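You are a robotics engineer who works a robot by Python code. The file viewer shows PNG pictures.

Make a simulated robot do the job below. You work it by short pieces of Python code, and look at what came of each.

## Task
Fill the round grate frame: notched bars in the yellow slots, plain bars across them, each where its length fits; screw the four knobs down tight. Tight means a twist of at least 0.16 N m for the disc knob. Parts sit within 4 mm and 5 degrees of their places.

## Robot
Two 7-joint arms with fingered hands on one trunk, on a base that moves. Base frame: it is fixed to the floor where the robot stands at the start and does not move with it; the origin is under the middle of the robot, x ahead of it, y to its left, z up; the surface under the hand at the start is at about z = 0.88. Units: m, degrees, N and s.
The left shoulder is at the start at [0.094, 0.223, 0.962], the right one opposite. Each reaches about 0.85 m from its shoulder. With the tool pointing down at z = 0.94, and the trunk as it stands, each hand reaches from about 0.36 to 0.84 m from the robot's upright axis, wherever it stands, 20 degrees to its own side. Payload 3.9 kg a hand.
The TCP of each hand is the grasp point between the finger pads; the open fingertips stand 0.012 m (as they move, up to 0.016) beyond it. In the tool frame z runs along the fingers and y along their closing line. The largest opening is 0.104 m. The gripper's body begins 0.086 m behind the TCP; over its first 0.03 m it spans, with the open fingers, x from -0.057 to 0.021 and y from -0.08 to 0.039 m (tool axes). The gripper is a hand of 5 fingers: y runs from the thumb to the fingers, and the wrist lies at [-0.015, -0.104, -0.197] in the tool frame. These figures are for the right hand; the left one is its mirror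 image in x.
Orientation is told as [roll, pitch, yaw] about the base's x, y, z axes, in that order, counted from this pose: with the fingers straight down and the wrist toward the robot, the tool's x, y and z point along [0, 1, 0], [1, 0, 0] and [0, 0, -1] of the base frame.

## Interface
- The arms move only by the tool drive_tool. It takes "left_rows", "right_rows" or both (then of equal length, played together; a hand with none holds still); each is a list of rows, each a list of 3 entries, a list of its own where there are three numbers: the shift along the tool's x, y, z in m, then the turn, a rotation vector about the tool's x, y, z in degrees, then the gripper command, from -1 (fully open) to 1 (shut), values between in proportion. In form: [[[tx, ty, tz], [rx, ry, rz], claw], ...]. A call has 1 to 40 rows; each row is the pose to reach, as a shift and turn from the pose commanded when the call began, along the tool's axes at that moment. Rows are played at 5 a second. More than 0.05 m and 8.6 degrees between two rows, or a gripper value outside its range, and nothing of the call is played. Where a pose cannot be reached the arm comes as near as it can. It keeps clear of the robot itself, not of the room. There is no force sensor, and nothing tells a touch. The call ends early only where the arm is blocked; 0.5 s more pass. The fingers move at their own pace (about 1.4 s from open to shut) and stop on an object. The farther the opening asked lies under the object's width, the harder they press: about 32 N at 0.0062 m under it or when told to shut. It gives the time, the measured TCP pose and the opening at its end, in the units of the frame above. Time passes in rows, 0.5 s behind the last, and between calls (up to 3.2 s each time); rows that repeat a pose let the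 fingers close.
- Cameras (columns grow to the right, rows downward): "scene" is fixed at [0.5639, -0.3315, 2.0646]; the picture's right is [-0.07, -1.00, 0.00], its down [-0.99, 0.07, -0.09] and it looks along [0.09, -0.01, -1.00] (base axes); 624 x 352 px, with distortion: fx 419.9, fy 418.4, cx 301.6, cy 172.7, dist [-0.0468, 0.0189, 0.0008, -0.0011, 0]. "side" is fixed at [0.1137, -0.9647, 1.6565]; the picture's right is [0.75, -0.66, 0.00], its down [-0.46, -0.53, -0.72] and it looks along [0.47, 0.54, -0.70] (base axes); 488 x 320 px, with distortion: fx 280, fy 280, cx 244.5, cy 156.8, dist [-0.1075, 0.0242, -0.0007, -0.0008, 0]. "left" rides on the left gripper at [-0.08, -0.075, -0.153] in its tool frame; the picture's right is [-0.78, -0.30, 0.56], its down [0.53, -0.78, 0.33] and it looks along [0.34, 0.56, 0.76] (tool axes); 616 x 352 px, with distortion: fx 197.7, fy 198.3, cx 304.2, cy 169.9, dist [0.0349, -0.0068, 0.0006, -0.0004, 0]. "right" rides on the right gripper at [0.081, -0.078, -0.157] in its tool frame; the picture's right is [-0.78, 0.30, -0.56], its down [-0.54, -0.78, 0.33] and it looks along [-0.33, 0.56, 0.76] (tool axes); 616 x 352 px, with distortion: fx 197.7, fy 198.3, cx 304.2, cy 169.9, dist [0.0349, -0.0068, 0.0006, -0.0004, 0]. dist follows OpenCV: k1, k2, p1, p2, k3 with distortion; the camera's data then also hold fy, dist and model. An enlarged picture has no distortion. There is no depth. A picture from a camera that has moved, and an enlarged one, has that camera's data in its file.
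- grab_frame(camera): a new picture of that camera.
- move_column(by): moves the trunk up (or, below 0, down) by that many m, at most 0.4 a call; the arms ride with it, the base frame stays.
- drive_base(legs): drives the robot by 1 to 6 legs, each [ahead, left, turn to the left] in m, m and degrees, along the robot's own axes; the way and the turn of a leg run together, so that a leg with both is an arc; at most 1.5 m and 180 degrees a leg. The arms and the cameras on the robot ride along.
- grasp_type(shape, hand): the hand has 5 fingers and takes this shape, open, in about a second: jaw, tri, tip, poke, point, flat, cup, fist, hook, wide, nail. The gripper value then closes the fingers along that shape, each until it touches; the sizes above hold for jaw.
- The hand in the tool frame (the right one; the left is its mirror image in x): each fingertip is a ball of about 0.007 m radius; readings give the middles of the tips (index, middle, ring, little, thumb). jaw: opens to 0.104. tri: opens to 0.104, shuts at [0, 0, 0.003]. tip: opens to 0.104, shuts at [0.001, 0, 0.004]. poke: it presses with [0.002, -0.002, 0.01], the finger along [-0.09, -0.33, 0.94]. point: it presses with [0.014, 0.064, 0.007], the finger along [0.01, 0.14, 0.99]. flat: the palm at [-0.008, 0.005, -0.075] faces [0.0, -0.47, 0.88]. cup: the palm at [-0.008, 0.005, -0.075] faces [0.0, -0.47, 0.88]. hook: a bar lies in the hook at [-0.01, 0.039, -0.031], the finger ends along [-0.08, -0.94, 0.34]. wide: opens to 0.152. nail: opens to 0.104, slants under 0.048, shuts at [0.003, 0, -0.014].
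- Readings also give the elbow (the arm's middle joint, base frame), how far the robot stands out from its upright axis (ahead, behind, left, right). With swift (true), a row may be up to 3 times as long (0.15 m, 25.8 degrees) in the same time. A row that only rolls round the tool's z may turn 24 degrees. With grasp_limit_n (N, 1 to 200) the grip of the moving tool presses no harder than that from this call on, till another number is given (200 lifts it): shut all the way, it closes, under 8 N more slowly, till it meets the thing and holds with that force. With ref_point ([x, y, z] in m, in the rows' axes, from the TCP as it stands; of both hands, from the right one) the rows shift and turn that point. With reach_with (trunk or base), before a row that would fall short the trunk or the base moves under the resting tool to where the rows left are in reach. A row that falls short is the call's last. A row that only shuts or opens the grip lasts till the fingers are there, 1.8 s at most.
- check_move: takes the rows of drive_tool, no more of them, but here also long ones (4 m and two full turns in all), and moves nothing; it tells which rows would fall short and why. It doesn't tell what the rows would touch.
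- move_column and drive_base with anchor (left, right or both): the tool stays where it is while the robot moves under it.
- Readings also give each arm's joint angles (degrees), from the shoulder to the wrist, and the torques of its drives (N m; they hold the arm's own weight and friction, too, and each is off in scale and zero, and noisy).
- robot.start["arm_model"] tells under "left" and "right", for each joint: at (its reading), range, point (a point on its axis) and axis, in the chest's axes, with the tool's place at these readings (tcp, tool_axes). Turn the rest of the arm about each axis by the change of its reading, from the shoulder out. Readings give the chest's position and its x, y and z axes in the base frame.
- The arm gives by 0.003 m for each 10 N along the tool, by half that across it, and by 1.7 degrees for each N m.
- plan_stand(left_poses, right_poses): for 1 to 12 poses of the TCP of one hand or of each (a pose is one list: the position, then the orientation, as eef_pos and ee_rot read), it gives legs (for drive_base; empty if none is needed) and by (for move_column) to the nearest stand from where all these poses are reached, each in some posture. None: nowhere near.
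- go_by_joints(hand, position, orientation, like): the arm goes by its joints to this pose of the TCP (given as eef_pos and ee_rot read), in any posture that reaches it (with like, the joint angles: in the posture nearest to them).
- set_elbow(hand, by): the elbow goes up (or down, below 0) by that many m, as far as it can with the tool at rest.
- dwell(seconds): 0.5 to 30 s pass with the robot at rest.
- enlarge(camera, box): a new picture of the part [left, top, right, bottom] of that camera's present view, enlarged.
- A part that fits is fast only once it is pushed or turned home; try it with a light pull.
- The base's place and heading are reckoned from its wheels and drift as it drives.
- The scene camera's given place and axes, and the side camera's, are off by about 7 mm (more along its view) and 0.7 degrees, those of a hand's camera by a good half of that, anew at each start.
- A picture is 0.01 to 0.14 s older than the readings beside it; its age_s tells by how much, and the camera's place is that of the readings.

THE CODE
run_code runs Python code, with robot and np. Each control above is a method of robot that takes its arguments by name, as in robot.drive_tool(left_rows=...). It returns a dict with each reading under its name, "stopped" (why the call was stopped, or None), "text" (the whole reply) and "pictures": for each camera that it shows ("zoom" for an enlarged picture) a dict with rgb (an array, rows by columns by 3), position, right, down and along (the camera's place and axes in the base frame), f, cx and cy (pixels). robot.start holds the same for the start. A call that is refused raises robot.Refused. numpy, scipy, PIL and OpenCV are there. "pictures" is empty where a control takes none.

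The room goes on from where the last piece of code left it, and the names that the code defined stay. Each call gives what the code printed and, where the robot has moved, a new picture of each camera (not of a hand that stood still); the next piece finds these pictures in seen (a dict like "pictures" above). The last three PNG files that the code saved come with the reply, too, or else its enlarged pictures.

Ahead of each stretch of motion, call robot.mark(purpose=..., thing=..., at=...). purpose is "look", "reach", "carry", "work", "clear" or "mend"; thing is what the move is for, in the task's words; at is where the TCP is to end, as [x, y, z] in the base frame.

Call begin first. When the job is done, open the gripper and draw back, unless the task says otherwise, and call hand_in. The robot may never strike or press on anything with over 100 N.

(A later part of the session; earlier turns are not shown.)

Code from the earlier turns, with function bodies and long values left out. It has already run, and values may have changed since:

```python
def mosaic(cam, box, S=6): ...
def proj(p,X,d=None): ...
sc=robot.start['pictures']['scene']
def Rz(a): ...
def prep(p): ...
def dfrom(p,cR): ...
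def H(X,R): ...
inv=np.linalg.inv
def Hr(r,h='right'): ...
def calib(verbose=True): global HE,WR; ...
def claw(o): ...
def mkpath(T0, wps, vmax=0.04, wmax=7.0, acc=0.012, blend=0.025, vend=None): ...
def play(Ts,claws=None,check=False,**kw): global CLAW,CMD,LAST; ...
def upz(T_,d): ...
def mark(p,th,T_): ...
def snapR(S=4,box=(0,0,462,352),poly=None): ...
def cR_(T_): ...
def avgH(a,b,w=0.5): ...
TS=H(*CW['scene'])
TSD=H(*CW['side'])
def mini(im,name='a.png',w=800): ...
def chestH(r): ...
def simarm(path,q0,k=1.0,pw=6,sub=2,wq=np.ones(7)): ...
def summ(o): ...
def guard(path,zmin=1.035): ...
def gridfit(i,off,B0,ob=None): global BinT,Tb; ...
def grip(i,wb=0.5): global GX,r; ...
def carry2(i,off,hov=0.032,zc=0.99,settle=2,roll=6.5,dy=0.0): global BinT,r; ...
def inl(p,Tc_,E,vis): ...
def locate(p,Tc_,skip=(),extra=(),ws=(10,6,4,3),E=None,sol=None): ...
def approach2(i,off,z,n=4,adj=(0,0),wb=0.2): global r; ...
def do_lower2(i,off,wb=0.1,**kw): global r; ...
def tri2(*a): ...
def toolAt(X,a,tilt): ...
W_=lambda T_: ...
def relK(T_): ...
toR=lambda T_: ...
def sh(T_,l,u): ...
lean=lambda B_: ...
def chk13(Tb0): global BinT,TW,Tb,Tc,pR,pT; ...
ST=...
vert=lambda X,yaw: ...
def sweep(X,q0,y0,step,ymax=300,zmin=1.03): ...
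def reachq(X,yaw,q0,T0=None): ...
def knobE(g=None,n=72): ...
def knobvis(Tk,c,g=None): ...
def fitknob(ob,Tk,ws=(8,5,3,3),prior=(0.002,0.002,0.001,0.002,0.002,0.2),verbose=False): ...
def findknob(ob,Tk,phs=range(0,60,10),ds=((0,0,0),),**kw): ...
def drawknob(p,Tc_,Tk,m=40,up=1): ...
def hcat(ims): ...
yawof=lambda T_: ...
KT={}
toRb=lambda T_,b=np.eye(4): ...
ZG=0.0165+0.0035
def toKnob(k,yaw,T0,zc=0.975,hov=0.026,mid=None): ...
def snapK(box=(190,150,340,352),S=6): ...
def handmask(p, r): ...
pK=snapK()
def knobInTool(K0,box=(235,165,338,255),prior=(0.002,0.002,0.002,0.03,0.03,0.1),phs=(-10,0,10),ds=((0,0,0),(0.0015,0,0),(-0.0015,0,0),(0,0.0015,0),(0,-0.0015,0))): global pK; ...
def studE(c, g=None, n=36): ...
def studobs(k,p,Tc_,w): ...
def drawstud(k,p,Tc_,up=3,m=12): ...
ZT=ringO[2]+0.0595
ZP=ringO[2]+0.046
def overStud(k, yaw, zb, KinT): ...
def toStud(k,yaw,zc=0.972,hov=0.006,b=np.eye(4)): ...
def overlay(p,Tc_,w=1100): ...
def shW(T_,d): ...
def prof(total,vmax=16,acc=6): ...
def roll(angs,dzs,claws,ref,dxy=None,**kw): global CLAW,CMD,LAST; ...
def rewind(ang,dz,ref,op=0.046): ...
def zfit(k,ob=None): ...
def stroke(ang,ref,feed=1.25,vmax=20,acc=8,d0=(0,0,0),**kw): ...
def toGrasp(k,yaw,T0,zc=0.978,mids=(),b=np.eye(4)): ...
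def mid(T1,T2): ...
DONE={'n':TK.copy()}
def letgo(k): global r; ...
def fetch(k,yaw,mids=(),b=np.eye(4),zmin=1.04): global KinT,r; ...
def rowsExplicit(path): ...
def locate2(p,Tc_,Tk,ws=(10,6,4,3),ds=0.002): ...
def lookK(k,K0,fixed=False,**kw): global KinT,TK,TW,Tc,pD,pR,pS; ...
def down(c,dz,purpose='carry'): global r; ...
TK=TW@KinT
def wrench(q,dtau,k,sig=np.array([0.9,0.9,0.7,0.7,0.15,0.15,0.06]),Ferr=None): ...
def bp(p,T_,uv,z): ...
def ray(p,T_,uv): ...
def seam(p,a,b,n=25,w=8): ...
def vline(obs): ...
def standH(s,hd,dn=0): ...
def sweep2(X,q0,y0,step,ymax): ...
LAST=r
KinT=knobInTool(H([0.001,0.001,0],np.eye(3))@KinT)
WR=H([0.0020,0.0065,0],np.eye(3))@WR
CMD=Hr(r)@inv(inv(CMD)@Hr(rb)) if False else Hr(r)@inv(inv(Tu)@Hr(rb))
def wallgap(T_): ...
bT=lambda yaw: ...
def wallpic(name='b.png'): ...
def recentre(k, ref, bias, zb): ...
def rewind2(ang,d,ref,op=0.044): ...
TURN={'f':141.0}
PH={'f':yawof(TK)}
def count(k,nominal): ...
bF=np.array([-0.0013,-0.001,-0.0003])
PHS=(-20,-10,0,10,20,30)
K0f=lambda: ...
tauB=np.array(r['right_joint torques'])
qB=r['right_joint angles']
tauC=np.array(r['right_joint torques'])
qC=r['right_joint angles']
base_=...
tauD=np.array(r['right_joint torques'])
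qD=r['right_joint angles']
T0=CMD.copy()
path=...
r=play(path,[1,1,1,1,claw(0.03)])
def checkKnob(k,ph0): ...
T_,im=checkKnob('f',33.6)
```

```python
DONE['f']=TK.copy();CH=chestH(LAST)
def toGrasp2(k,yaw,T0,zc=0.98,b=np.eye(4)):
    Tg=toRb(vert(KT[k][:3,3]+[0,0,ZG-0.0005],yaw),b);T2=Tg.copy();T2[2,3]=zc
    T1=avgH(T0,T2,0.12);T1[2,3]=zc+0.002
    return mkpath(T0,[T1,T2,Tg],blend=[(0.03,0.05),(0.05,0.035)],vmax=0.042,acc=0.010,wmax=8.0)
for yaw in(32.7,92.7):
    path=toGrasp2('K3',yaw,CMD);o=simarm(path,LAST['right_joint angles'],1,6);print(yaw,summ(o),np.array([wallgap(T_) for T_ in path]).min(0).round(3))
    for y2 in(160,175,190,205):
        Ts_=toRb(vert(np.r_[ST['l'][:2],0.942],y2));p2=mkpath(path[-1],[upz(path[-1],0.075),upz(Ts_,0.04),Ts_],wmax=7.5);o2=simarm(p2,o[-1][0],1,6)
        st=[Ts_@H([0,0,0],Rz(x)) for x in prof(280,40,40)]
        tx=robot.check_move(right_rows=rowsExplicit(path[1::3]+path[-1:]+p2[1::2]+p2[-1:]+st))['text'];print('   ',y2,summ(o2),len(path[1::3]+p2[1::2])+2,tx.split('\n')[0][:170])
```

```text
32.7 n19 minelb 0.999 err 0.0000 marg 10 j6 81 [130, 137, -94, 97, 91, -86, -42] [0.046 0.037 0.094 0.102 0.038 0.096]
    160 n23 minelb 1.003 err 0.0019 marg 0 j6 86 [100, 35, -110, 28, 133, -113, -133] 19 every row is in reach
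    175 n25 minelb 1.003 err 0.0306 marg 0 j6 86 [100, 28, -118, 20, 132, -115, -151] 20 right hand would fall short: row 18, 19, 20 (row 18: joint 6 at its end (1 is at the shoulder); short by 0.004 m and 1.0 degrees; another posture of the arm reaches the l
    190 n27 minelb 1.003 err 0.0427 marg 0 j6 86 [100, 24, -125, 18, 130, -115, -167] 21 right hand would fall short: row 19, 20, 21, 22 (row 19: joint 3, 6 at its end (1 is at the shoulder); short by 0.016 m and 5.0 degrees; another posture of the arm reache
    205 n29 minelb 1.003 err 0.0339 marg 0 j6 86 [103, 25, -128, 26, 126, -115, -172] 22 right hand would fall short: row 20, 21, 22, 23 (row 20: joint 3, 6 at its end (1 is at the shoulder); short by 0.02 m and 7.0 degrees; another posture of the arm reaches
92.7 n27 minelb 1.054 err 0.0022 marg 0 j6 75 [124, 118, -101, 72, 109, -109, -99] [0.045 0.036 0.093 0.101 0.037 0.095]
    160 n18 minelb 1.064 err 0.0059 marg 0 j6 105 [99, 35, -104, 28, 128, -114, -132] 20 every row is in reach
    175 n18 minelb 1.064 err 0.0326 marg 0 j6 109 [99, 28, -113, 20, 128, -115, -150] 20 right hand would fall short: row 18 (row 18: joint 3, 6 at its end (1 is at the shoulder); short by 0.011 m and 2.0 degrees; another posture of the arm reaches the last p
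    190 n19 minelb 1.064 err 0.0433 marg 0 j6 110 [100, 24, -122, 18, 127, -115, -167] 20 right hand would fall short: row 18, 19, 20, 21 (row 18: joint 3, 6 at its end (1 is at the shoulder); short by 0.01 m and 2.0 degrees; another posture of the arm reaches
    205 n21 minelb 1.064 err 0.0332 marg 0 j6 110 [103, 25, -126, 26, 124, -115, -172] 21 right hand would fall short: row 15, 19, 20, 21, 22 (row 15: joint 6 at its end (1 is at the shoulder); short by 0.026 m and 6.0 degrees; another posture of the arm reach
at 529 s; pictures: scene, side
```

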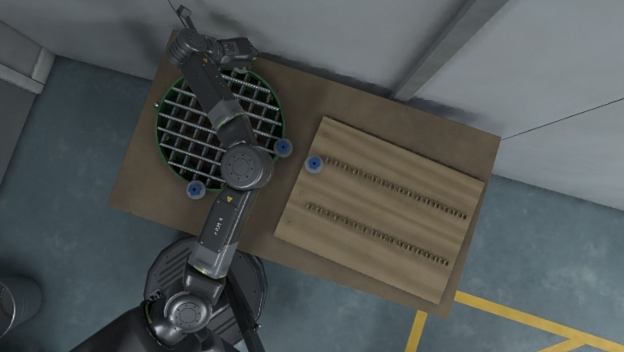

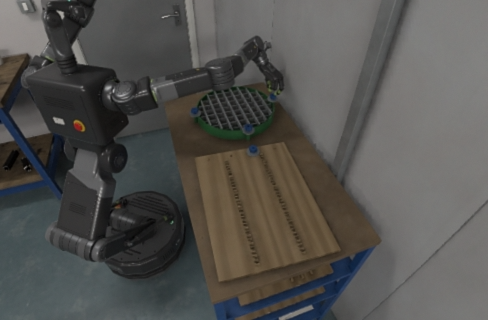

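```python
for yaw in(55,70,80):
    path=toGrasp2('K3',yaw,CMD);print(yaw)
    for kk,pw in((0,1),(1,6),(3,6)):
        o=simarm(path,LAST['right_joint angles'],kk,pw);Ts_=toRb(vert(np.r_[ST['l'][:2],0.957],145));p2=mkpath(path[-1],[upz(path[-1],0.075),upz(Ts_,0.025),Ts_],wmax=7.5);o2=simarm(p2,o[-1][0],kk,pw)
        o3=simarm([upz(Ts_,-0.015)@H([0,0,0],Rz(x)) for x in prof(225,20,8)],o2[-1][0],kk,pw);print('  ',summ(o),'\n     ',summ(o2),'\n     ',summ(o3))
```

```text
55
   n22 minelb 1.005 err 0.0000 marg 13 j6 80 [133, 131, -96, 86, 97, -98, -64] 
      n18 minelb 1.008 err 0.0000 marg 10 j6 91 [106, 41, -118, 38, 143, -104, -118] 
      n14 minelb 1.173 err 0.0258 marg 0 j6 37 [123, 32, -141, 76, 100, -94, 140]
   n22 minelb 1.018 err 0.0000 marg 15 j6 79 [129, 130, -96, 86, 100, -95, -64] 
      n18 minelb 1.021 err 0.0000 marg 9 j6 92 [103, 42, -109, 38, 137, -105, -116] 
      n14 minelb 1.161 err 0.0001 marg 10 j6 45 [114, 39, -122, 76, 87, -105, 140]
   n22 minelb 1.036 err 0.0000 marg 17 j6 76 [123, 130, -96, 86, 105, -90, -65] 
      n18 minelb 1.040 err 0.0000 marg 7 j6 91 [100, 42, -99, 38, 130, -107, -114] 
      n14 minelb 1.148 err 0.0000 marg 2 j6 50 [105, 42, -106, 76, 76, -113, 139]
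70
   n24 minelb 1.020 err 0.0000 marg 6 j6 78 [133, 126, -98, 80, 101, -104, -78] 
      n17 minelb 1.023 err 0.0000 marg 4 j6 94 [106, 41, -117, 38, 143, -104, -118] 
      n14 minelb 1.173 err 0.0229 marg 0 j6 37 [123, 32, -141, 76, 100, -94, 140]
   n24 minelb 1.034 err 0.0000 marg 9 j6 77 [128, 126, -98, 80, 105, -101, -78] 
      n17 minelb 1.037 err 0.0000 marg 8 j6 95 [103, 42, -107, 38, 136, -106, -116] 
      n14 minelb 1.159 err 0.0001 marg 9 j6 46 [113, 39, -120, 76, 86, -106, 140]
   n24 minelb 1.053 err 0.0000 marg 12 j6 75 [121, 125, -97, 80, 109, -97, -80] 
      n17 minelb 1.057 err 0.0000 marg 7 j6 96 [99, 42, -97, 38, 129, -108, -114] 
      n14 minelb 1.145 err 0.0000 marg 2 j6 51 [104, 42, -104, 76, 75, -113, 139]
80
   n25 minelb 1.030 err 0.0000 marg 2 j6 77 [133, 123, -100, 76, 103, -108, -86] 
      n17 minelb 1.033 err 0.0000 marg 0 j6 96 [106, 41, -117, 38, 143, -104, -118] 
      n14 minelb 1.172 err 0.0204 marg 0 j6 38 [123, 32, -141, 76, 99, -94, 140]
   n25 minelb 1.045 err 0.0000 marg 4 j6 76 [127, 122, -99, 76, 107, -105, -87] 
      n17 minelb 1.048 err 0.0000 marg 4 j6 97 [102, 42, -106, 38, 135, -106, -115] 
      n14 minelb 1.158 err 0.0001 marg 9 j6 46 [112, 39, -119, 76, 84, -106, 140]
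   n25 minelb 1.059 err 0.0000 marg 8 j6 74 [119, 122, -98, 76, 112, -101, -89] 
      n17 minelb 1.069 err 0.0000 marg 6 j6 99 [99, 42, -96, 38, 127, -108, -113] 
      n14 minelb 1.143 err 0.0000 marg 1 j6 51 [103, 42, -102, 76, 74, -114, 139]
at 529 s; pictures: none, as the robot has not moved
```

```python
def toHover(k,yaw,T0,zc=0.98,hov=0.02):
    Tg=toRb(vert(KT[k][:3,3]+[0,0,ZG+hov],yaw));T2=Tg.copy();T2[2,3]=zc
    T1=avgH(T0,T2,0.12);T1[2,3]=zc+0.002
    return mkpath(T0,[T1,T2,Tg],blend=[(0.03,0.05),(0.05,0.03)],vmax=0.042,acc=0.010,wmax=8.0)
path=toHover('K3',75,CMD);guard(path,1.02)
cl=[claw(0.03)]*2+[claw(0.038)]*2+[claw(0.046)]*(len(path)-4)
mark('reach','knob',upz(path[-1],-0.02));r=play(path,cl)
pR=snapR(4,box=(0,0,616,352));ONTRAY=[];T0_=WR@Hr(r);Tc=locate2(pR,T0_@HE,KT['K3']);TW=Tc@inv(HE)
print('tool-cmd W',np.round((TW[:3,3]-(WR@CMD)[:3,3])*1e3,1),'knob in tool by the ring',np.round((inv(TW)@KT['K3'])[:3,3]*1e3,1))
KinT=knobInTool(inv(TW)@KT['K3'],box=(225,160,328,250));mini(drawknob(pK,HE,KinT,80,2),'a.png',600)
```

```text
sim n24 minelb 1.031 err 0.0000 marg 4 j6 78 [132, 123, -96, 78, 103, -108, -80]
  sim n24 minelb 1.057 err 0.0000 marg 10 j6 74 [119, 123, -94, 78, 111, -101, -82]
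t 534.9 n 24 stop None err [ 2.5  1.1 -0.8] [0.11 0.15 0.34] open 0.045 q [118, 123, -94, 80, 111, -100, -81] elb z 1.0676
  locate inliers 2444 of starts [1518, 2435, 2438, 2444]
tool-cmd W [-1.7 -0.6  1.5] knob in tool by the ring [-1.5  1.2 41.5]
knob in tool: base [-1.4  0.5 41.8] grip-level [-1.3  0.5 25.3] tilt x,y [-0.1  0.1] phase 42.1 inl 144
at 535 s; pictures: scene, right, side, a.png
```

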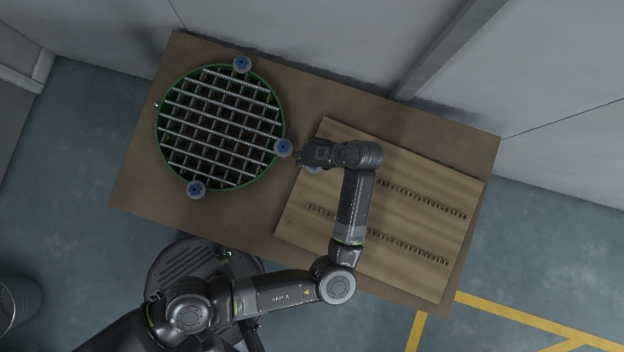

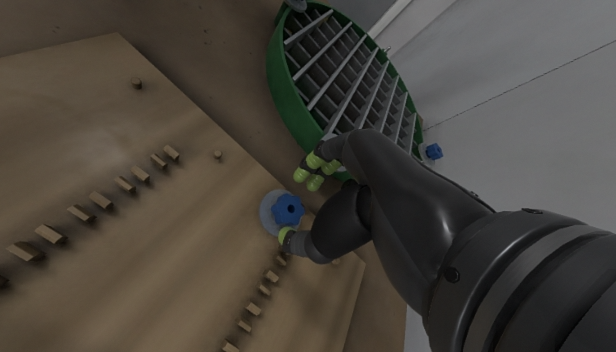

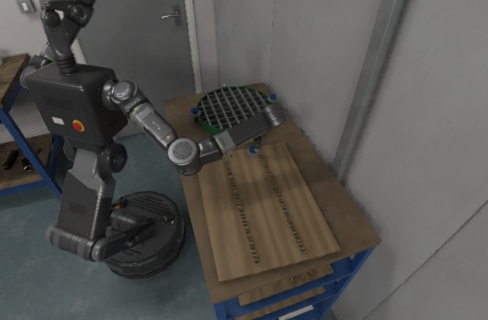

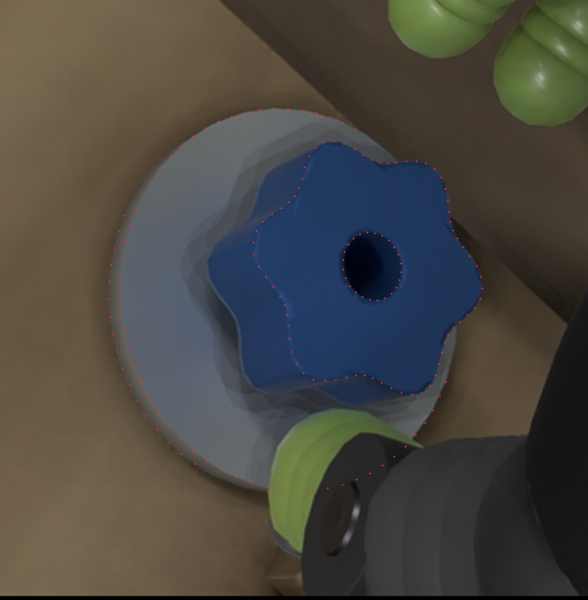

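```python
d=KinT[:3,3]-[0.0002,0.0005,0.020];Tg=CMD@H(d,np.eye(3))
path=mkpath(CMD,[Tg],acc=0.007);guard(path,1.02);mark('reach','knob',Tg)
r=play(path+[Tg],[claw(0.046)]*len(path)+[1.0],grasp_limit_n=15);print(np.array(r['right_fingertips'])[[0,1,4]].tolist())
KinT=knobInTool(H(-d,np.eye(3))@KinT);mini(drawknob(pK,HE,KinT,80,2),'a.png',600)
```

```text
sim n4 minelb 1.063 err 0.0000 marg 15 j6 98 [119, 123, -99, 77, 111, -98, -85]
  sim n4 minelb 1.069 err 0.0000 marg 16 j6 96 [117, 122, -99, 77, 113, -96, -85]
t 537.3 n 5 stop None err [ 2.  -0.1 -1.1] [0.11 0.15 0.34] open 0.0258 q [119, 124, -98, 79, 111, -98, -84] elb z 1.0658
[[0.0093, 0.0194, 0.0037], [-0.009, 0.0195, 0.0038], [0.0001, -0.0211, 0.0027]]
knob in tool: base [ 0.2  0.9 19.6] grip-level [0.1 1.1 3.1] tilt x,y [ 0.4 -0.4] phase 43.1 inl 113
at 537 s; pictures: scene, right, side, a.png
```

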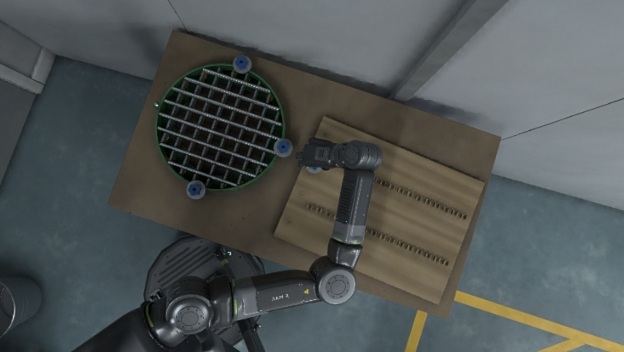

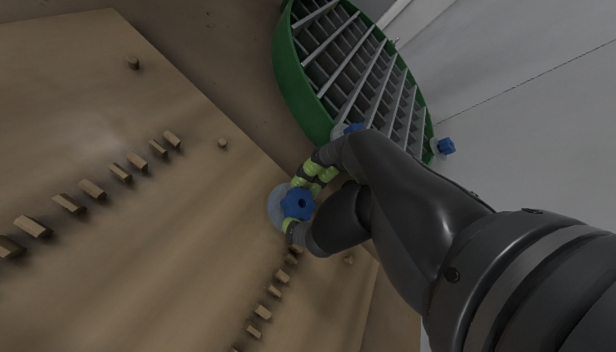

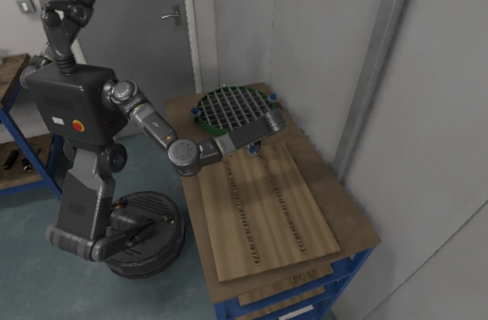

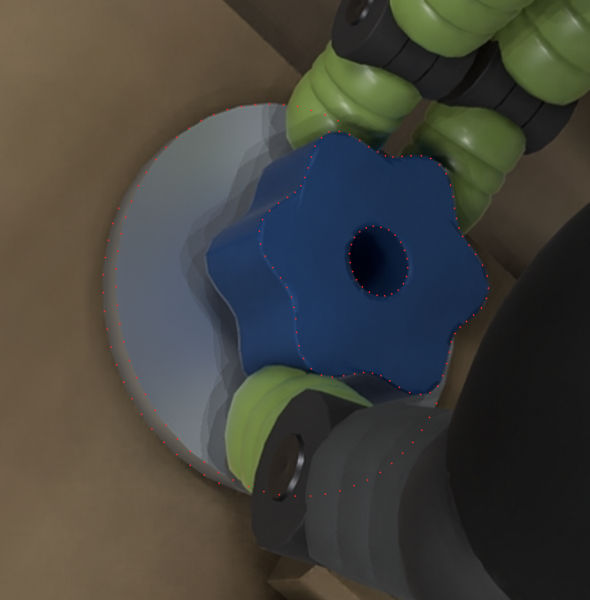

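```python
BW=np.array([-0.0012,-0.0005,-0.0005])
Th=toRb(overStud('l',145,ZT+0.005,KinT),bT(145));T1=CMD.copy();T1[2,3]=1.002;T2=Th.copy();T2[2,3]=0.982
path=mkpath(CMD,[T1,T2,Th],blend=[(0.04,0.05),(0.07,0.015)],vmax=0.04,acc=0.009,wmax=7.5)
print([(round(float(np.linalg.norm((WR@T_)[:2,3]-ST['r'][:2])),3),round(float((WR@T_)[2,3]-0.0196-0.9445),3)) for T_ in path[:10]])
guard(path,1.02);mark('carry','knob',path[-1]);r=play(path);print(np.array(r['right_fingertips'])[[0,1,4]].tolist())
lookK('l',KinT,fixed=True)
```

```text
[(0.095, -0.053), (0.095, -0.037), (0.095, -0.013), (0.087, 0.018), (0.051, 0.031), (0.013, 0.03), (0.03, 0.028), (0.07, 0.026), (0.109, 0.025), (0.149, 0.023)]
  sim n18 minelb 1.065 err 0.0000 marg 7 j6 97 [100, 40, -103, 34, 132, -108, -116]
  sim n18 minelb 1.067 err 0.0000 marg 5 j6 98 [98, 40, -95, 34, 127, -109, -115]
t 542.1 n 18 stop None err [ 1.4 -0.8 -0.5] [-0.15  0.13  0.34] open 0.0243 q [98, 43, -92, 38, 125, -109, -112] elb z 1.1502
[[0.0098, 0.0183, 0.0041], [-0.0084, 0.0176, 0.0046], [-0.0003, -0.0202, 0.0036]]
  locate inliers 1433 of starts [400, 884, 1420, 1433]
knob in tool: base [-0.2  0.9 19.7] grip-level [-0.2  1.1  3.2] tilt x,y [-0.1 -0.6] phase 43.0 inl 113
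  knob vs stud: dx,dy [ 1.42 -1.67] base over post 19.7 tilt [-0.3  0.3] phase W 11.7 | tool-cmd (W) [ 0.  -2.5  0.7] tool-read [ 0.2 -0.9  0.2] twist 0.25
     scene 121 [ 1.91 -2.1 ] 19.64 [0.2 0.4]
     side 62 [ 2.18 -1.36] 19.79 [-0.2  0.3]
     all 239 [ 1.52 -2.02] 20.43 [-0.2  0. ]
at 542 s; pictures: scene, right, side, a.png
```

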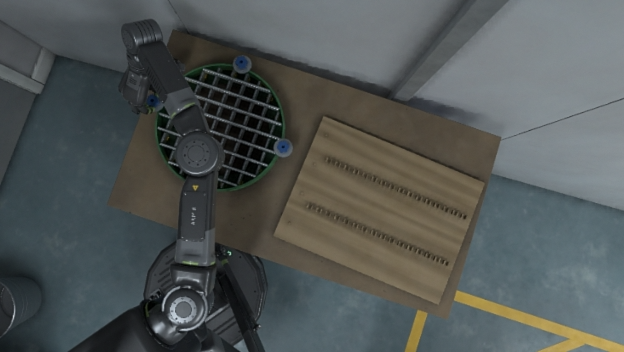

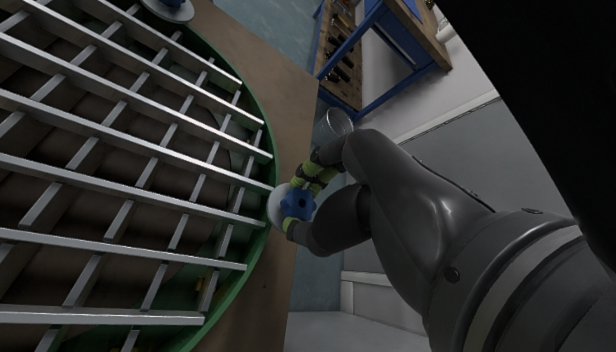

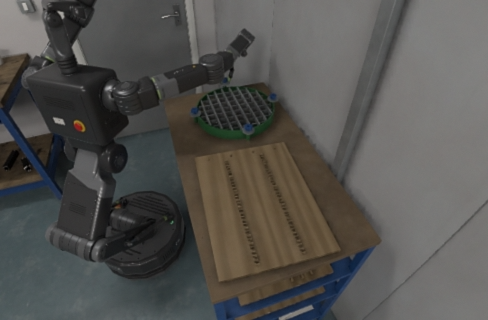

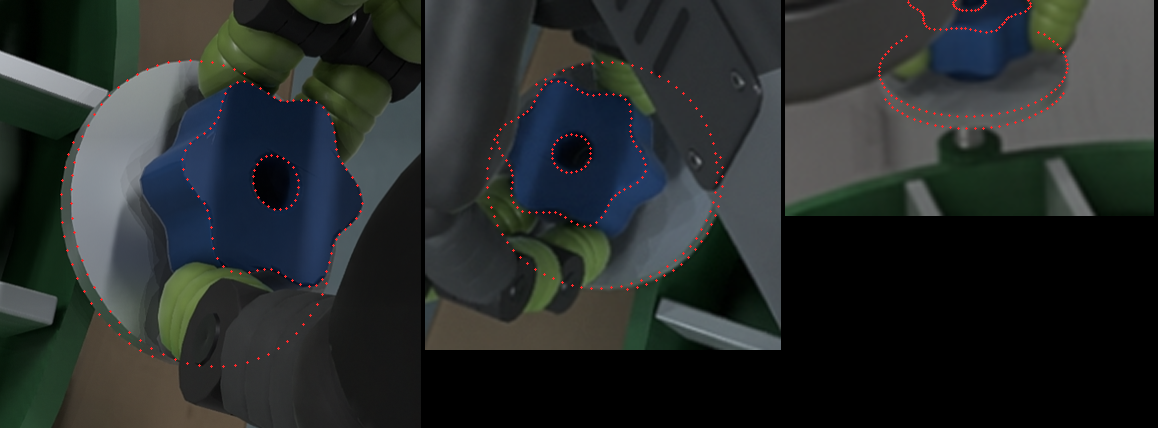

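```python
down([-0.0016,0.0016],0.0045);lookK('l',KinT,fixed=True)
```

```text
t 542.9 n 3 stop None err [1.  0.6 0.1] [-0.25  0.23  0.34] open 0.0243 q [98, 43, -91, 39, 125, -109, -112] elb z 1.145
  tau [15.19, -0.45, 4.72, 0.3, 0.86, -0.17, 0.0]
  locate inliers 1295 of starts [397, 657, 819, 1295]
knob in tool: base [-0.2  0.9 19.7] grip-level [-0.2  1.1  3.2] tilt x,y [-0.1 -0.6] phase 43.1 inl 111
  knob vs stud: dx,dy [-0.09  0.79] base over post 13.96 tilt [-0.3  0.3] phase W 11.7 | tool-cmd (W) [ 0.1 -1.6 -0.5] tool-read [ 1.2 -1.1 -0.4] twist 0.23
     scene 117 [-0.09  0.54] 14.0 [0.1 0.4]
     side 63 [0.17 1.09] 14.01 [-0.2  0.4]
     all 287 [-0.09  0.63] 14.25 [-0.2  0.3]
at 543 s; pictures: scene, right, side, a.png
```

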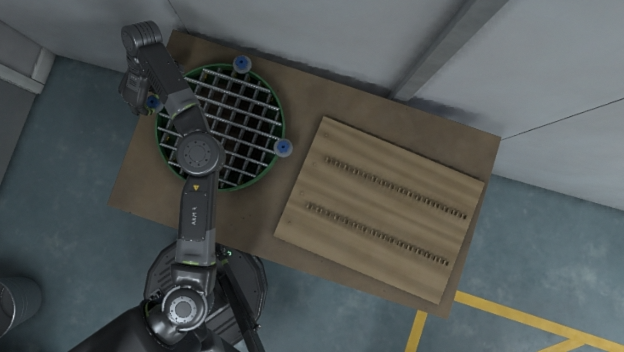

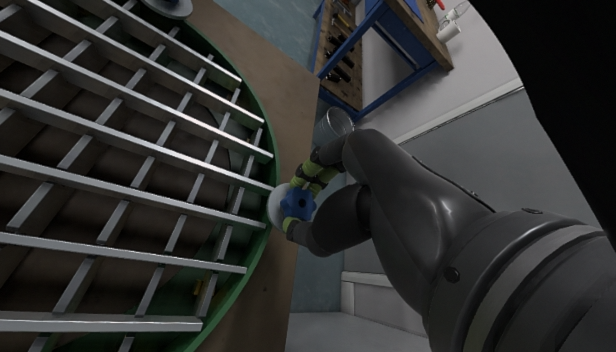

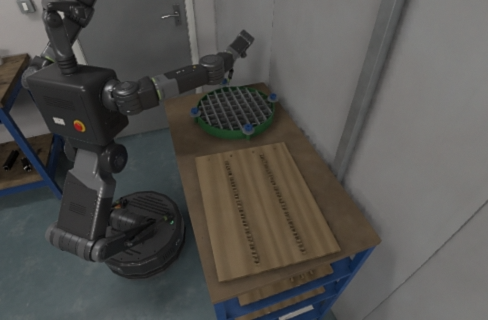

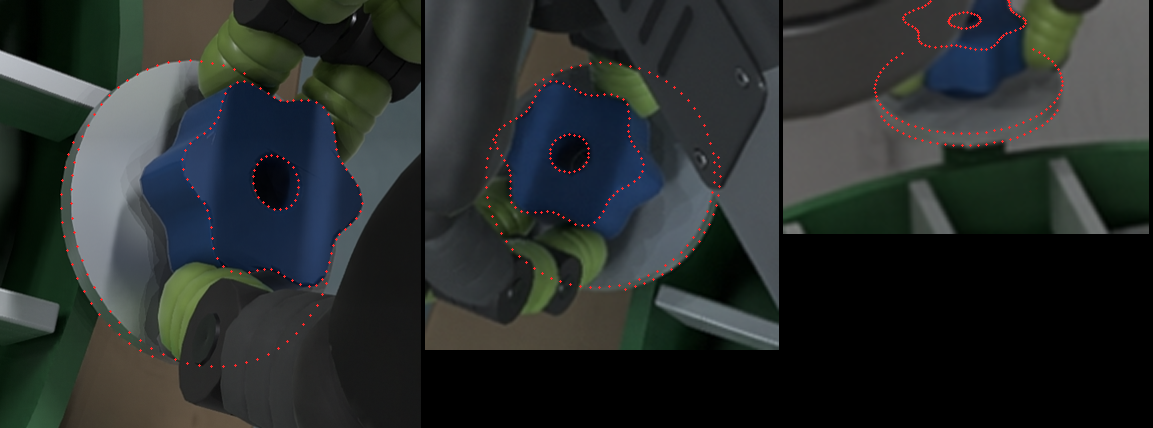

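```python
down([0.0,-0.0006],0.004);lookK('l',KinT,fixed=True)
h=TK[2,3]-ZP;off=TK[:2,3]-ST['l'][:2]
if h<0.0118 and np.linalg.norm(off)<0.001 and KinT[2,3]>0.019:
    g=(TK@[0,0,0.0165,1])[:2]-ST['l'][:2];print('grip level off',g*1e3)
    down(-0.8*g,h-0.004+0.0014);lookK('l',KinT,fixed=True)
```

```text
t 543.7 n 3 stop None err [ 0.7 -0.8  0.8] [-0.25  0.23  0.34] open 0.024 q [98, 43, -94, 39, 126, -108, -112] elb z 1.1454
  tau [15.09, -0.5, 4.22, 0.74, 0.83, -0.18, 0.12]
  locate inliers 1285 of starts [487, 709, 1273, 1285]
knob in tool: base [-0.4  0.8 19.7] grip-level [-0.3  1.   3.2] tilt x,y [-0.3 -0.6] phase 43.1 inl 111
  knob vs stud: dx,dy [0.05 0.38] base over post 9.96 tilt [-0.4  0.1] phase W 11.7 | tool-cmd (W) [ 0.1 -1.5 -0.5] tool-read [-0.2 -0.5  0.3] twist 0.24
     scene 112 [0.02 0.19] 9.96 [-0.2  0.4]
     side 93 [0.48 0.78] 10.05 [-0.3  0.2]
     all 305 [0.03 0.24] 10.14 [-0.3  0.2]
grip level off [-0.0745  0.4028]
t 544.8 n 4 stop None err [-1.2  0.4 -0.5] [-0.15  0.23  0.34] open 0.0239 q [97, 43, -94, 39, 126, -107, -113] elb z 1.1433
  tau [13.77, -0.38, 4.63, 1.54, 1.04, 0.16, 0.03]
  locate inliers 1225 of starts [252, 652, 1137, 1225]
knob in tool: base [-0.1  0.5 19.3] grip-level [-0.2  0.7  2.8] tilt x,y [ 0.3 -0.8] phase 43.2 inl 102
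  knob vs stud: dx,dy [ 0.15 -0.07] base over post 4.0 tilt [-0.3  0.7] phase W 11.6 | tool-cmd (W) [ 0.1 -1.2  0.5] tool-read [-0.3 -2.5  0.1] twist 0.25
     scene 114 [ 0.1  -0.19] 3.96 [0.1 0.9]
     side 112 [0.34 0.49] 4.13 [-0.1  0.5]
     all 320 [ 0.07 -0.19] 4.16 [0.1 0.8]
at 545 s; pictures: scene, right, side, a.png
```

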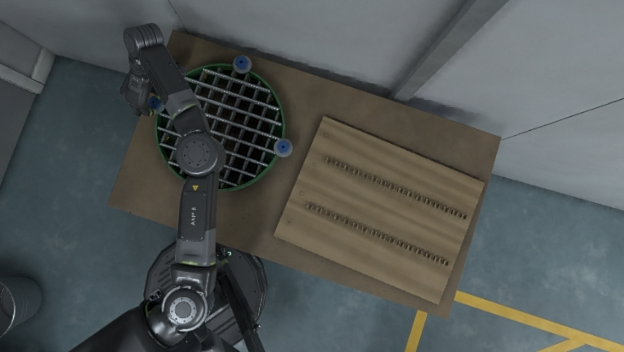

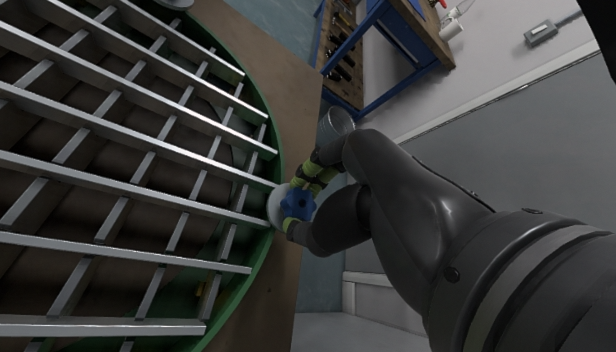

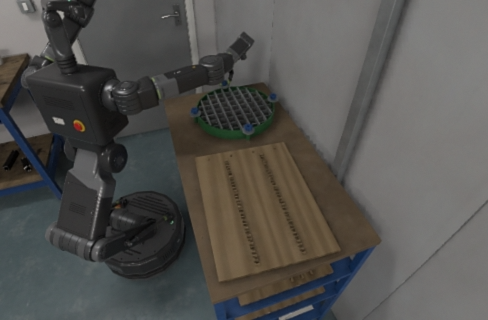

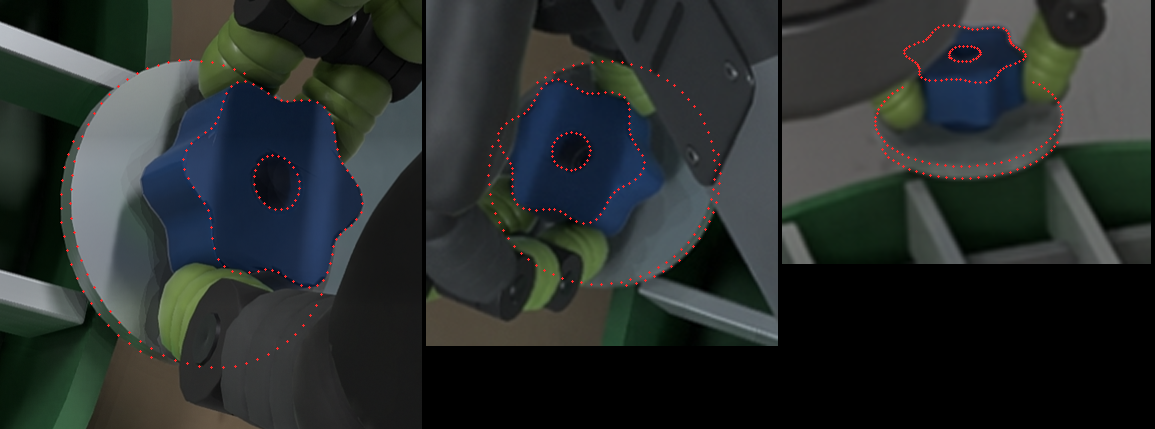

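```python
TURN['l']=0.0;PH['l']=yawof(TK);print('start phase',PH['l']%60)
REF=[-0.0001,0.0006,0];a=prof(228,18,5);print(np.array([wallgap(CMD@H([0,0,0],Rz(x))) for x in a]).min(0).round(3))
mark('work','knob',CMD);r=roll(a,np.minimum(1,a/30)*0.0004+a/228*0.0007,1.0,REF)
lookK('l',KinT,phs=PHS,fixed=True);count('l',228)
```

```text
start phase 11.583618238824798
[0.188 0.196 0.186 0.185 0.172 0.091]
t 548.6 n 16 stop None err [-0.4  1.2 -1.5] [0.11 0.15 0.44] open 0.0244 q [109, 40, -114, 74, 83, -110, 142] elb z 1.1905 room [60.0, -250.0]
  tips [[9.8, 18.3, 4.1], [-8.4, 17.6, 4.6], [1.3, -20.3, 3.0]] tau [12.96, -1.71, 4.95, -1.08, -0.29, -0.08, 0.16]
  locate inliers 1819 of starts [780, 1227, 1814, 1819]
knob in tool: base [ 0.2  0.7 19.1] grip-level [0.  0.9 2.6] tilt x,y [ 0.4 -0.6] phase 42.0 inl 98
  knob vs stud: dx,dy [0.15 0.21] base over post 3.32 tilt [-0.3 -0.8] phase W 24.8 | tool-cmd (W) [-0.2 -1.   0.7] tool-read [ 0.   0.2 -0.8] twist 0.2
     scene 42 [-0.39 -0.15] 3.32 [-0.4 -1.1]
     side 110 [0.4  0.58] 3.34 [-0.2 -0.6]
     all 246 [0.14 0.22] 3.38 [-0.2 -0.8]
  >> turned 226.7 of 228, total 227
at 549 s; pictures: scene, right, side, a.png
```

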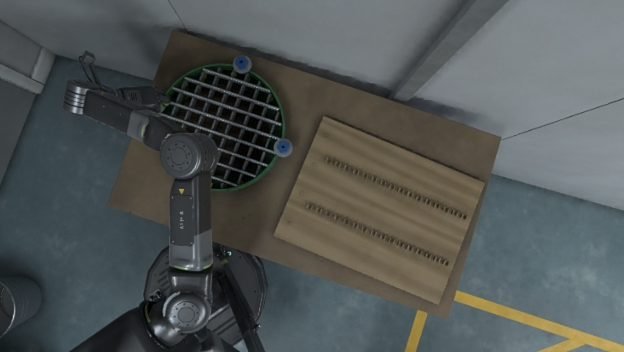

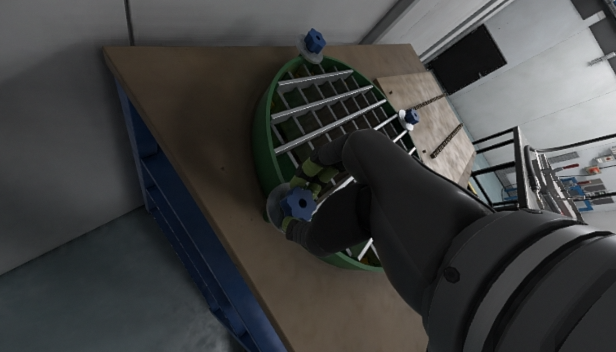

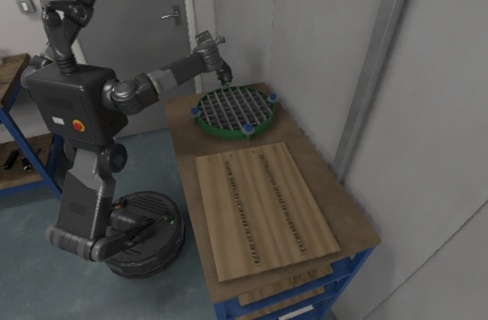

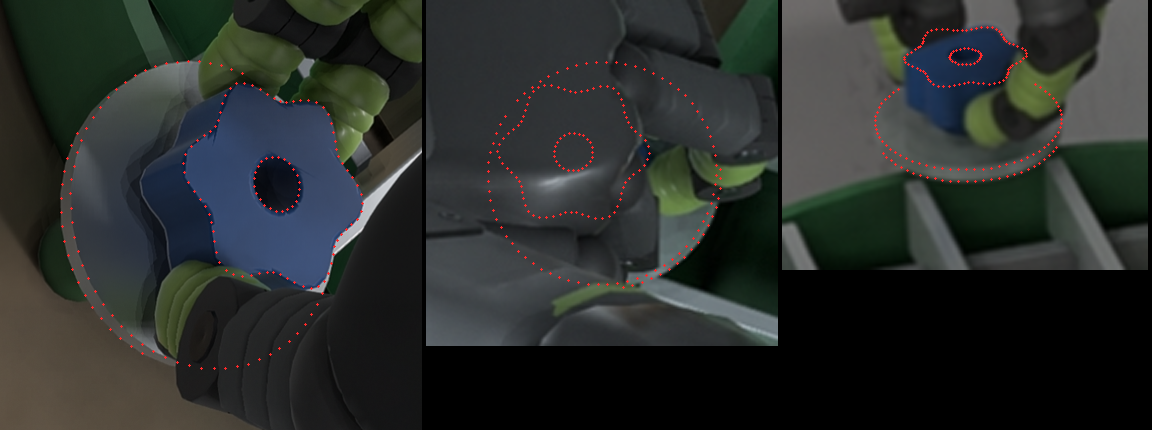

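```python
REF=[-0.0006,0.0005,0];bL=np.array([-0.0001,-0.0012,-0.0005]);d=recentre('l',REF,bL,0.0197);print(d*1e3)
mark('work','knob',CMD);FREE=[]
for i in range(3):
    r=rewind2(226,d if i==0 else np.zeros(3),REF,op=0.046);r=stroke(226,REF,feed=1.25);FREE.append(r['right_joint torques']);lookK('l',K0f(),phs=PHS,fixed=(i==2));t0=TURN['l'];count('l',226)
    if r['stopped'] or TURN['l']-t0<210 or np.abs(KinT[:2,3]).max()>0.003: break
```

```text
[ 0.5028  0.1165 -1.8447]
t 553.1 n 14 stop None err [-1.1 -1.   1. ] [-0.24  0.23  0.04] open 0.0464 q [98, 44, -97, 40, 129, -105, -112] elb z 1.1471 room [280.0, -20.0]
  tips [[8.1, 29.6, 4.2], [-9.0, 30.7, 3.5], [0.0, -31.6, 3.6]] tau [15.18, 0.02, 4.44, 0.06, 0.73, -0.06, 0.16]
t 557.5 n 15 stop None err [-1.   1.1 -0.8] [ 0.11 -0.25  0.14] open 0.0229 q [110, 40, -114, 74, 84, -110, 142] elb z 1.1949 room [60.0, -240.0]
  tips [[8.8, 17.7, 4.2], [-9.2, 18.0, 3.1], [1.3, -20.6, 3.0]] tau [15.02, -2.7, 6.0, -1.03, -0.53, 0.25, 0.21]
  locate inliers 1811 of starts [652, 1132, 1796, 1811]
knob in tool: base [ 0.1  0.3 20.2] grip-level [-0.2  0.5  3.7] tilt x,y [ 0.8 -0.7] phase 23.1 inl 103
  knob vs stud: dx,dy [0.17 0.22] base over post 2.54 tilt [-0.5 -0.8] phase W 44.0 | tool-cmd (W) [-0.5 -1.3  0. ] tool-read [ 0.4 -0.  -0.8] twist -0.14
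  >> turned 220.8 of 226, total 448
t 562.0 n 14 stop None err [-0.  -0.2  0.1] [-0.64 -0.07  0.04] open 0.0465 q [97, 44, -95, 40, 128, -105, -112] elb z 1.1519 room [280.0, -20.0]
  tips [[9.6, 29.7, 4.0], [-8.4, 30.0, 3.5], [-0.5, -30.8, 3.3]] tau [15.35, -0.45, 4.19, 0.56, 0.73, -0.15, 0.15]
t 566.1 n 15 stop None err [0.4 1.2 1.1] [-0.39 -0.16  0.24] open 0.0239 q [110, 39, -114, 74, 83, -110, 142] elb z 1.1938 room [60.0, -250.0]
  tips [[10.3, 17.3, 3.6], [-9.2, 17.9, 3.4], [1.3, -21.7, 2.8]] tau [15.05, -1.89, 5.56, -0.54, 0.07, -0.01, 0.02]
  locate inliers 1800 of starts [810, 1296, 1796, 1800]
knob in tool: base [-1.   0.3 19.8] grip-level [-1.2  0.6  3.3] tilt x,y [ 0.6 -1. ] phase 8.1 inl 109
  knob vs stud: dx,dy [0.13 0.19] base over post 1.83 tilt [-0.3 -0.6] phase W 58.8 | tool-cmd (W) [ 0.5 -1.  -0.3] tool-read [-0.   0.1  0.8] twist 0.03
  >> turned 225.1 of 226, total 673
t 570.8 n 14 stop None err [ 0.8 -0.4 -1.1] [-0.14  0.03  0.34] open 0.0459 q [99, 44, -97, 41, 129, -105, -111] elb z 1.1515 room [280.0, -20.0]
  tips [[9.2, 29.5, 4.2], [-8.8, 29.8, 4.0], [0.7, -32.1, 2.5]] tau [15.16, -0.29, 4.28, -0.06, 0.67, -0.23, 0.1]
t 575.3 n 15 stop None err [-0.2  1.  -2. ] [ 0.11 -0.15  0.34] open 0.0247 q [109, 40, -114, 74, 83, -110, 142] elb z 1.1951 room [60.0, -250.0]
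  tips [[9.3, 17.3, 4.0], [-8.6, 18.2, 2.4], [0.5, -22.1, 1.6]] tau [13.87, -1.41, 4.56, 0.11, -0.04, -0.39, 0.01]
  locate inliers 1823 of starts [1043, 1193, 1814, 1823]
knob in tool: base [-0.2 -0.1 19.9] grip-level [-0.4  0.1  3.4] tilt x,y [ 0.8 -0.8] phase 49.3 inl 102
  knob vs stud: dx,dy [0.11 0.18] base over post 0.91 tilt [-0.3 -0.9] phase W 17.4 | tool-cmd (W) [-0.2 -1.7 -0.4] tool-read [-0.1 -0.6 -2.4] twist 0.28
     scene 47 [-0.18 -0.06] 0.87 [-0.3 -0.8]
     side 110 [0.49 0.61] 0.86 [-0.1 -0.8]
     all 257 [0.13 0.17] 1.02 [-0.2 -0.7]
  >> turned 221.4 of 226, total 894
at 575 s; pictures: scene, side, a.png
```

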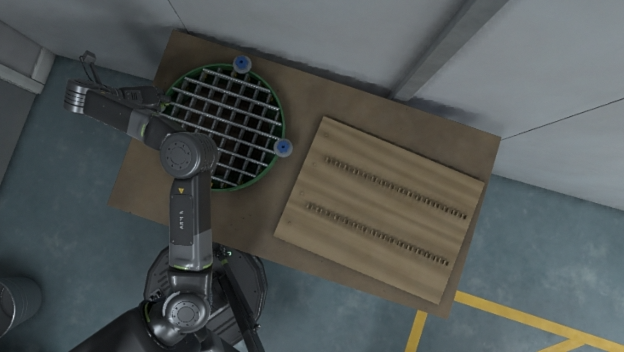

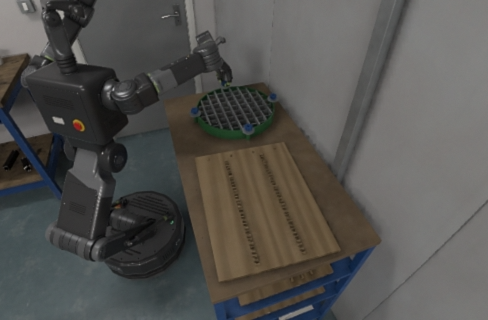

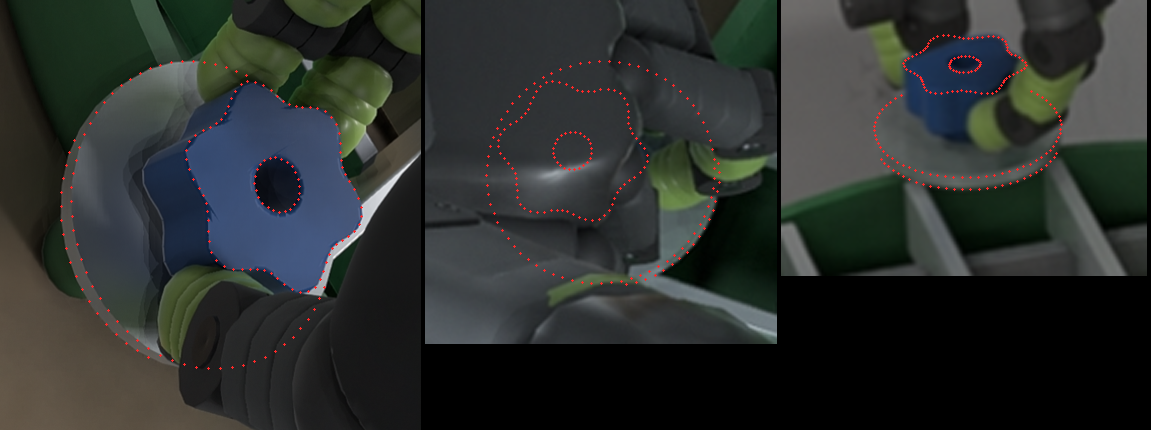

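```python
REF=[-0.0011,0.0005,0]
mark('work','knob',CMD);r=rewind2(212,np.array([0.0005,0,0]),REF,op=0.046);r=stroke(210,REF,feed=1.15,vmax=18,acc=7,grasp_limit_n=25)
tauB=np.array(r['right_joint torques']);qB=r['right_joint angles']
lookK('l',KinT,phs=PHS,fixed=True,ds=((0,0,0),(0.002,0,0),(-0.002,0,0),(0.004,0,0),(-0.004,0,0)));count('l',188)
base_=np.mean(FREE,0);wrench(qB,tauB-base_,'l');
```

```text
t 579.5 n 13 stop None err [ 0.8  0.4 -0.9] [-0.24  0.04  0.14] open 0.0465 q [98, 51, -96, 51, 131, -95, -97] elb z 1.1462 room [270.0, -30.0]
  tips [[7.4, 29.6, 2.5], [-9.5, 29.5, 3.5], [-0.9, -30.9, 3.0]] tau [14.18, -1.26, 4.9, -0.2, 0.8, -0.09, 0.15]
t 583.9 n 15 stop None err [ 2.5 -1.1  0.5] [ 0.01 -0.25 -0.06] open 0.0217 q [110, 40, -115, 75, 83, -109, 141] elb z 1.1954 room [60.0, -240.0]
  tips [[10.1, 16.0, 2.7], [-9.2, 20.0, 3.0], [-6.1, -19.1, 2.3]] tau [12.57, -0.48, 3.83, 0.21, 0.72, -1.63, 0.13]
  locate inliers 1733 of starts [454, 1721, 1728, 1733]
knob in tool: base [-3.2  1.7 19.6] grip-level [-3.3  1.8  3.1] tilt x,y [ 0.6 -0.6] phase 57.3 inl 101
  knob vs stud: dx,dy [0.09 0.25] base over post 0.58 tilt [-0.1 -0.6] phase W 11.7 | tool-cmd (W) [ 2.   0.5 -0.4] tool-read [-0.3 -0.9  0.1] twist -0.02
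     scene 51 [ 0.22 -0.37] 0.58 [-0.2 -0.7]
     side 119 [0.43 0.42] 0.56 [-0.1 -0.5]
     all 262 [0.12 0.21] 0.52 [-0.3 -0.6]
  >> turned 185.7 of 188, total 1080
  F [-6.7  3.3  0.9] M [-0.009  0.005  0.325] sd Mz 0.088 resid [-0.23 -0.28  0.01  0.26 -0.02 -0.01  0.  ]
at 584 s; pictures: scene, side, a.png
```

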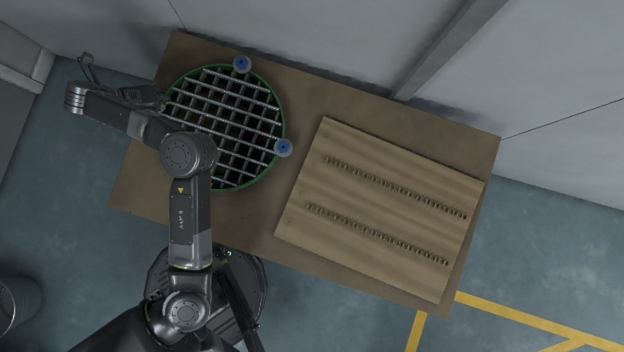

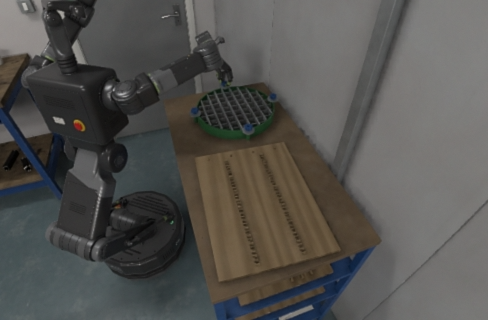

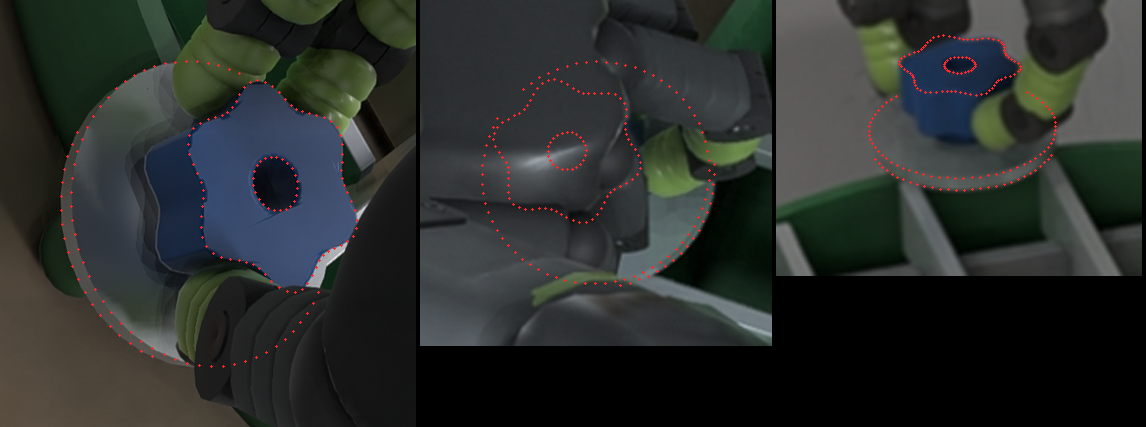

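```python
mark('work','knob',CMD);r=roll(np.array([3.5,6.]),[0,0],1.0,[-0.0011,-0.003,0])
tauC=np.array(r['right_joint torques']);qC=r['right_joint angles']
lookK('l',KinT,phs=(-10,0,10),ds=((0,0,0),(0.002,0,0),(-0.002,0,0),(0.004,0,0),(-0.004,0,0)));count('l',1)
wrench(qC,tauC-base_,'l');
```

```text
t 584.8 n 2 stop None err [ 3.2 -1.5  0.4] [-0.4  -0.25 -0.26] open 0.0219 q [109, 38, -115, 71, 85, -110, 144] elb z 1.1954 room [50.0, -250.0]
  tips [[10.3, 15.1, 2.9], [-8.3, 21.0, 4.4], [2.8, -18.3, 1.5]] tau [13.62, -0.59, 4.14, 0.97, 1.76, -2.35, 0.08]
  locate inliers 1905 of starts [859, 1893, 1898, 1905]
knob in tool: base [-3.7  2.  19.9] grip-level [-3.9  2.2  3.4] tilt x,y [ 0.6 -0.6] phase 52.7 inl 86
  knob vs stud: dx,dy [0.09 0.02] base over post 0.2 tilt [-0.3 -0.3] phase W 10.7 | tool-cmd (W) [ 3.   0.6 -0.4] tool-read [-0.1 -1.  -0.1] twist -0.34
  >> turned 1.0 of 1, total 1081
  F [-11.8   2.8  -1.3] M [ 0.008 -0.002  0.476] sd Mz 0.088 resid [ 0.58  0.38 -0.31  0.09  0.03  0.02 -0.  ]
at 585 s; pictures: scene, right, side, a.png
```

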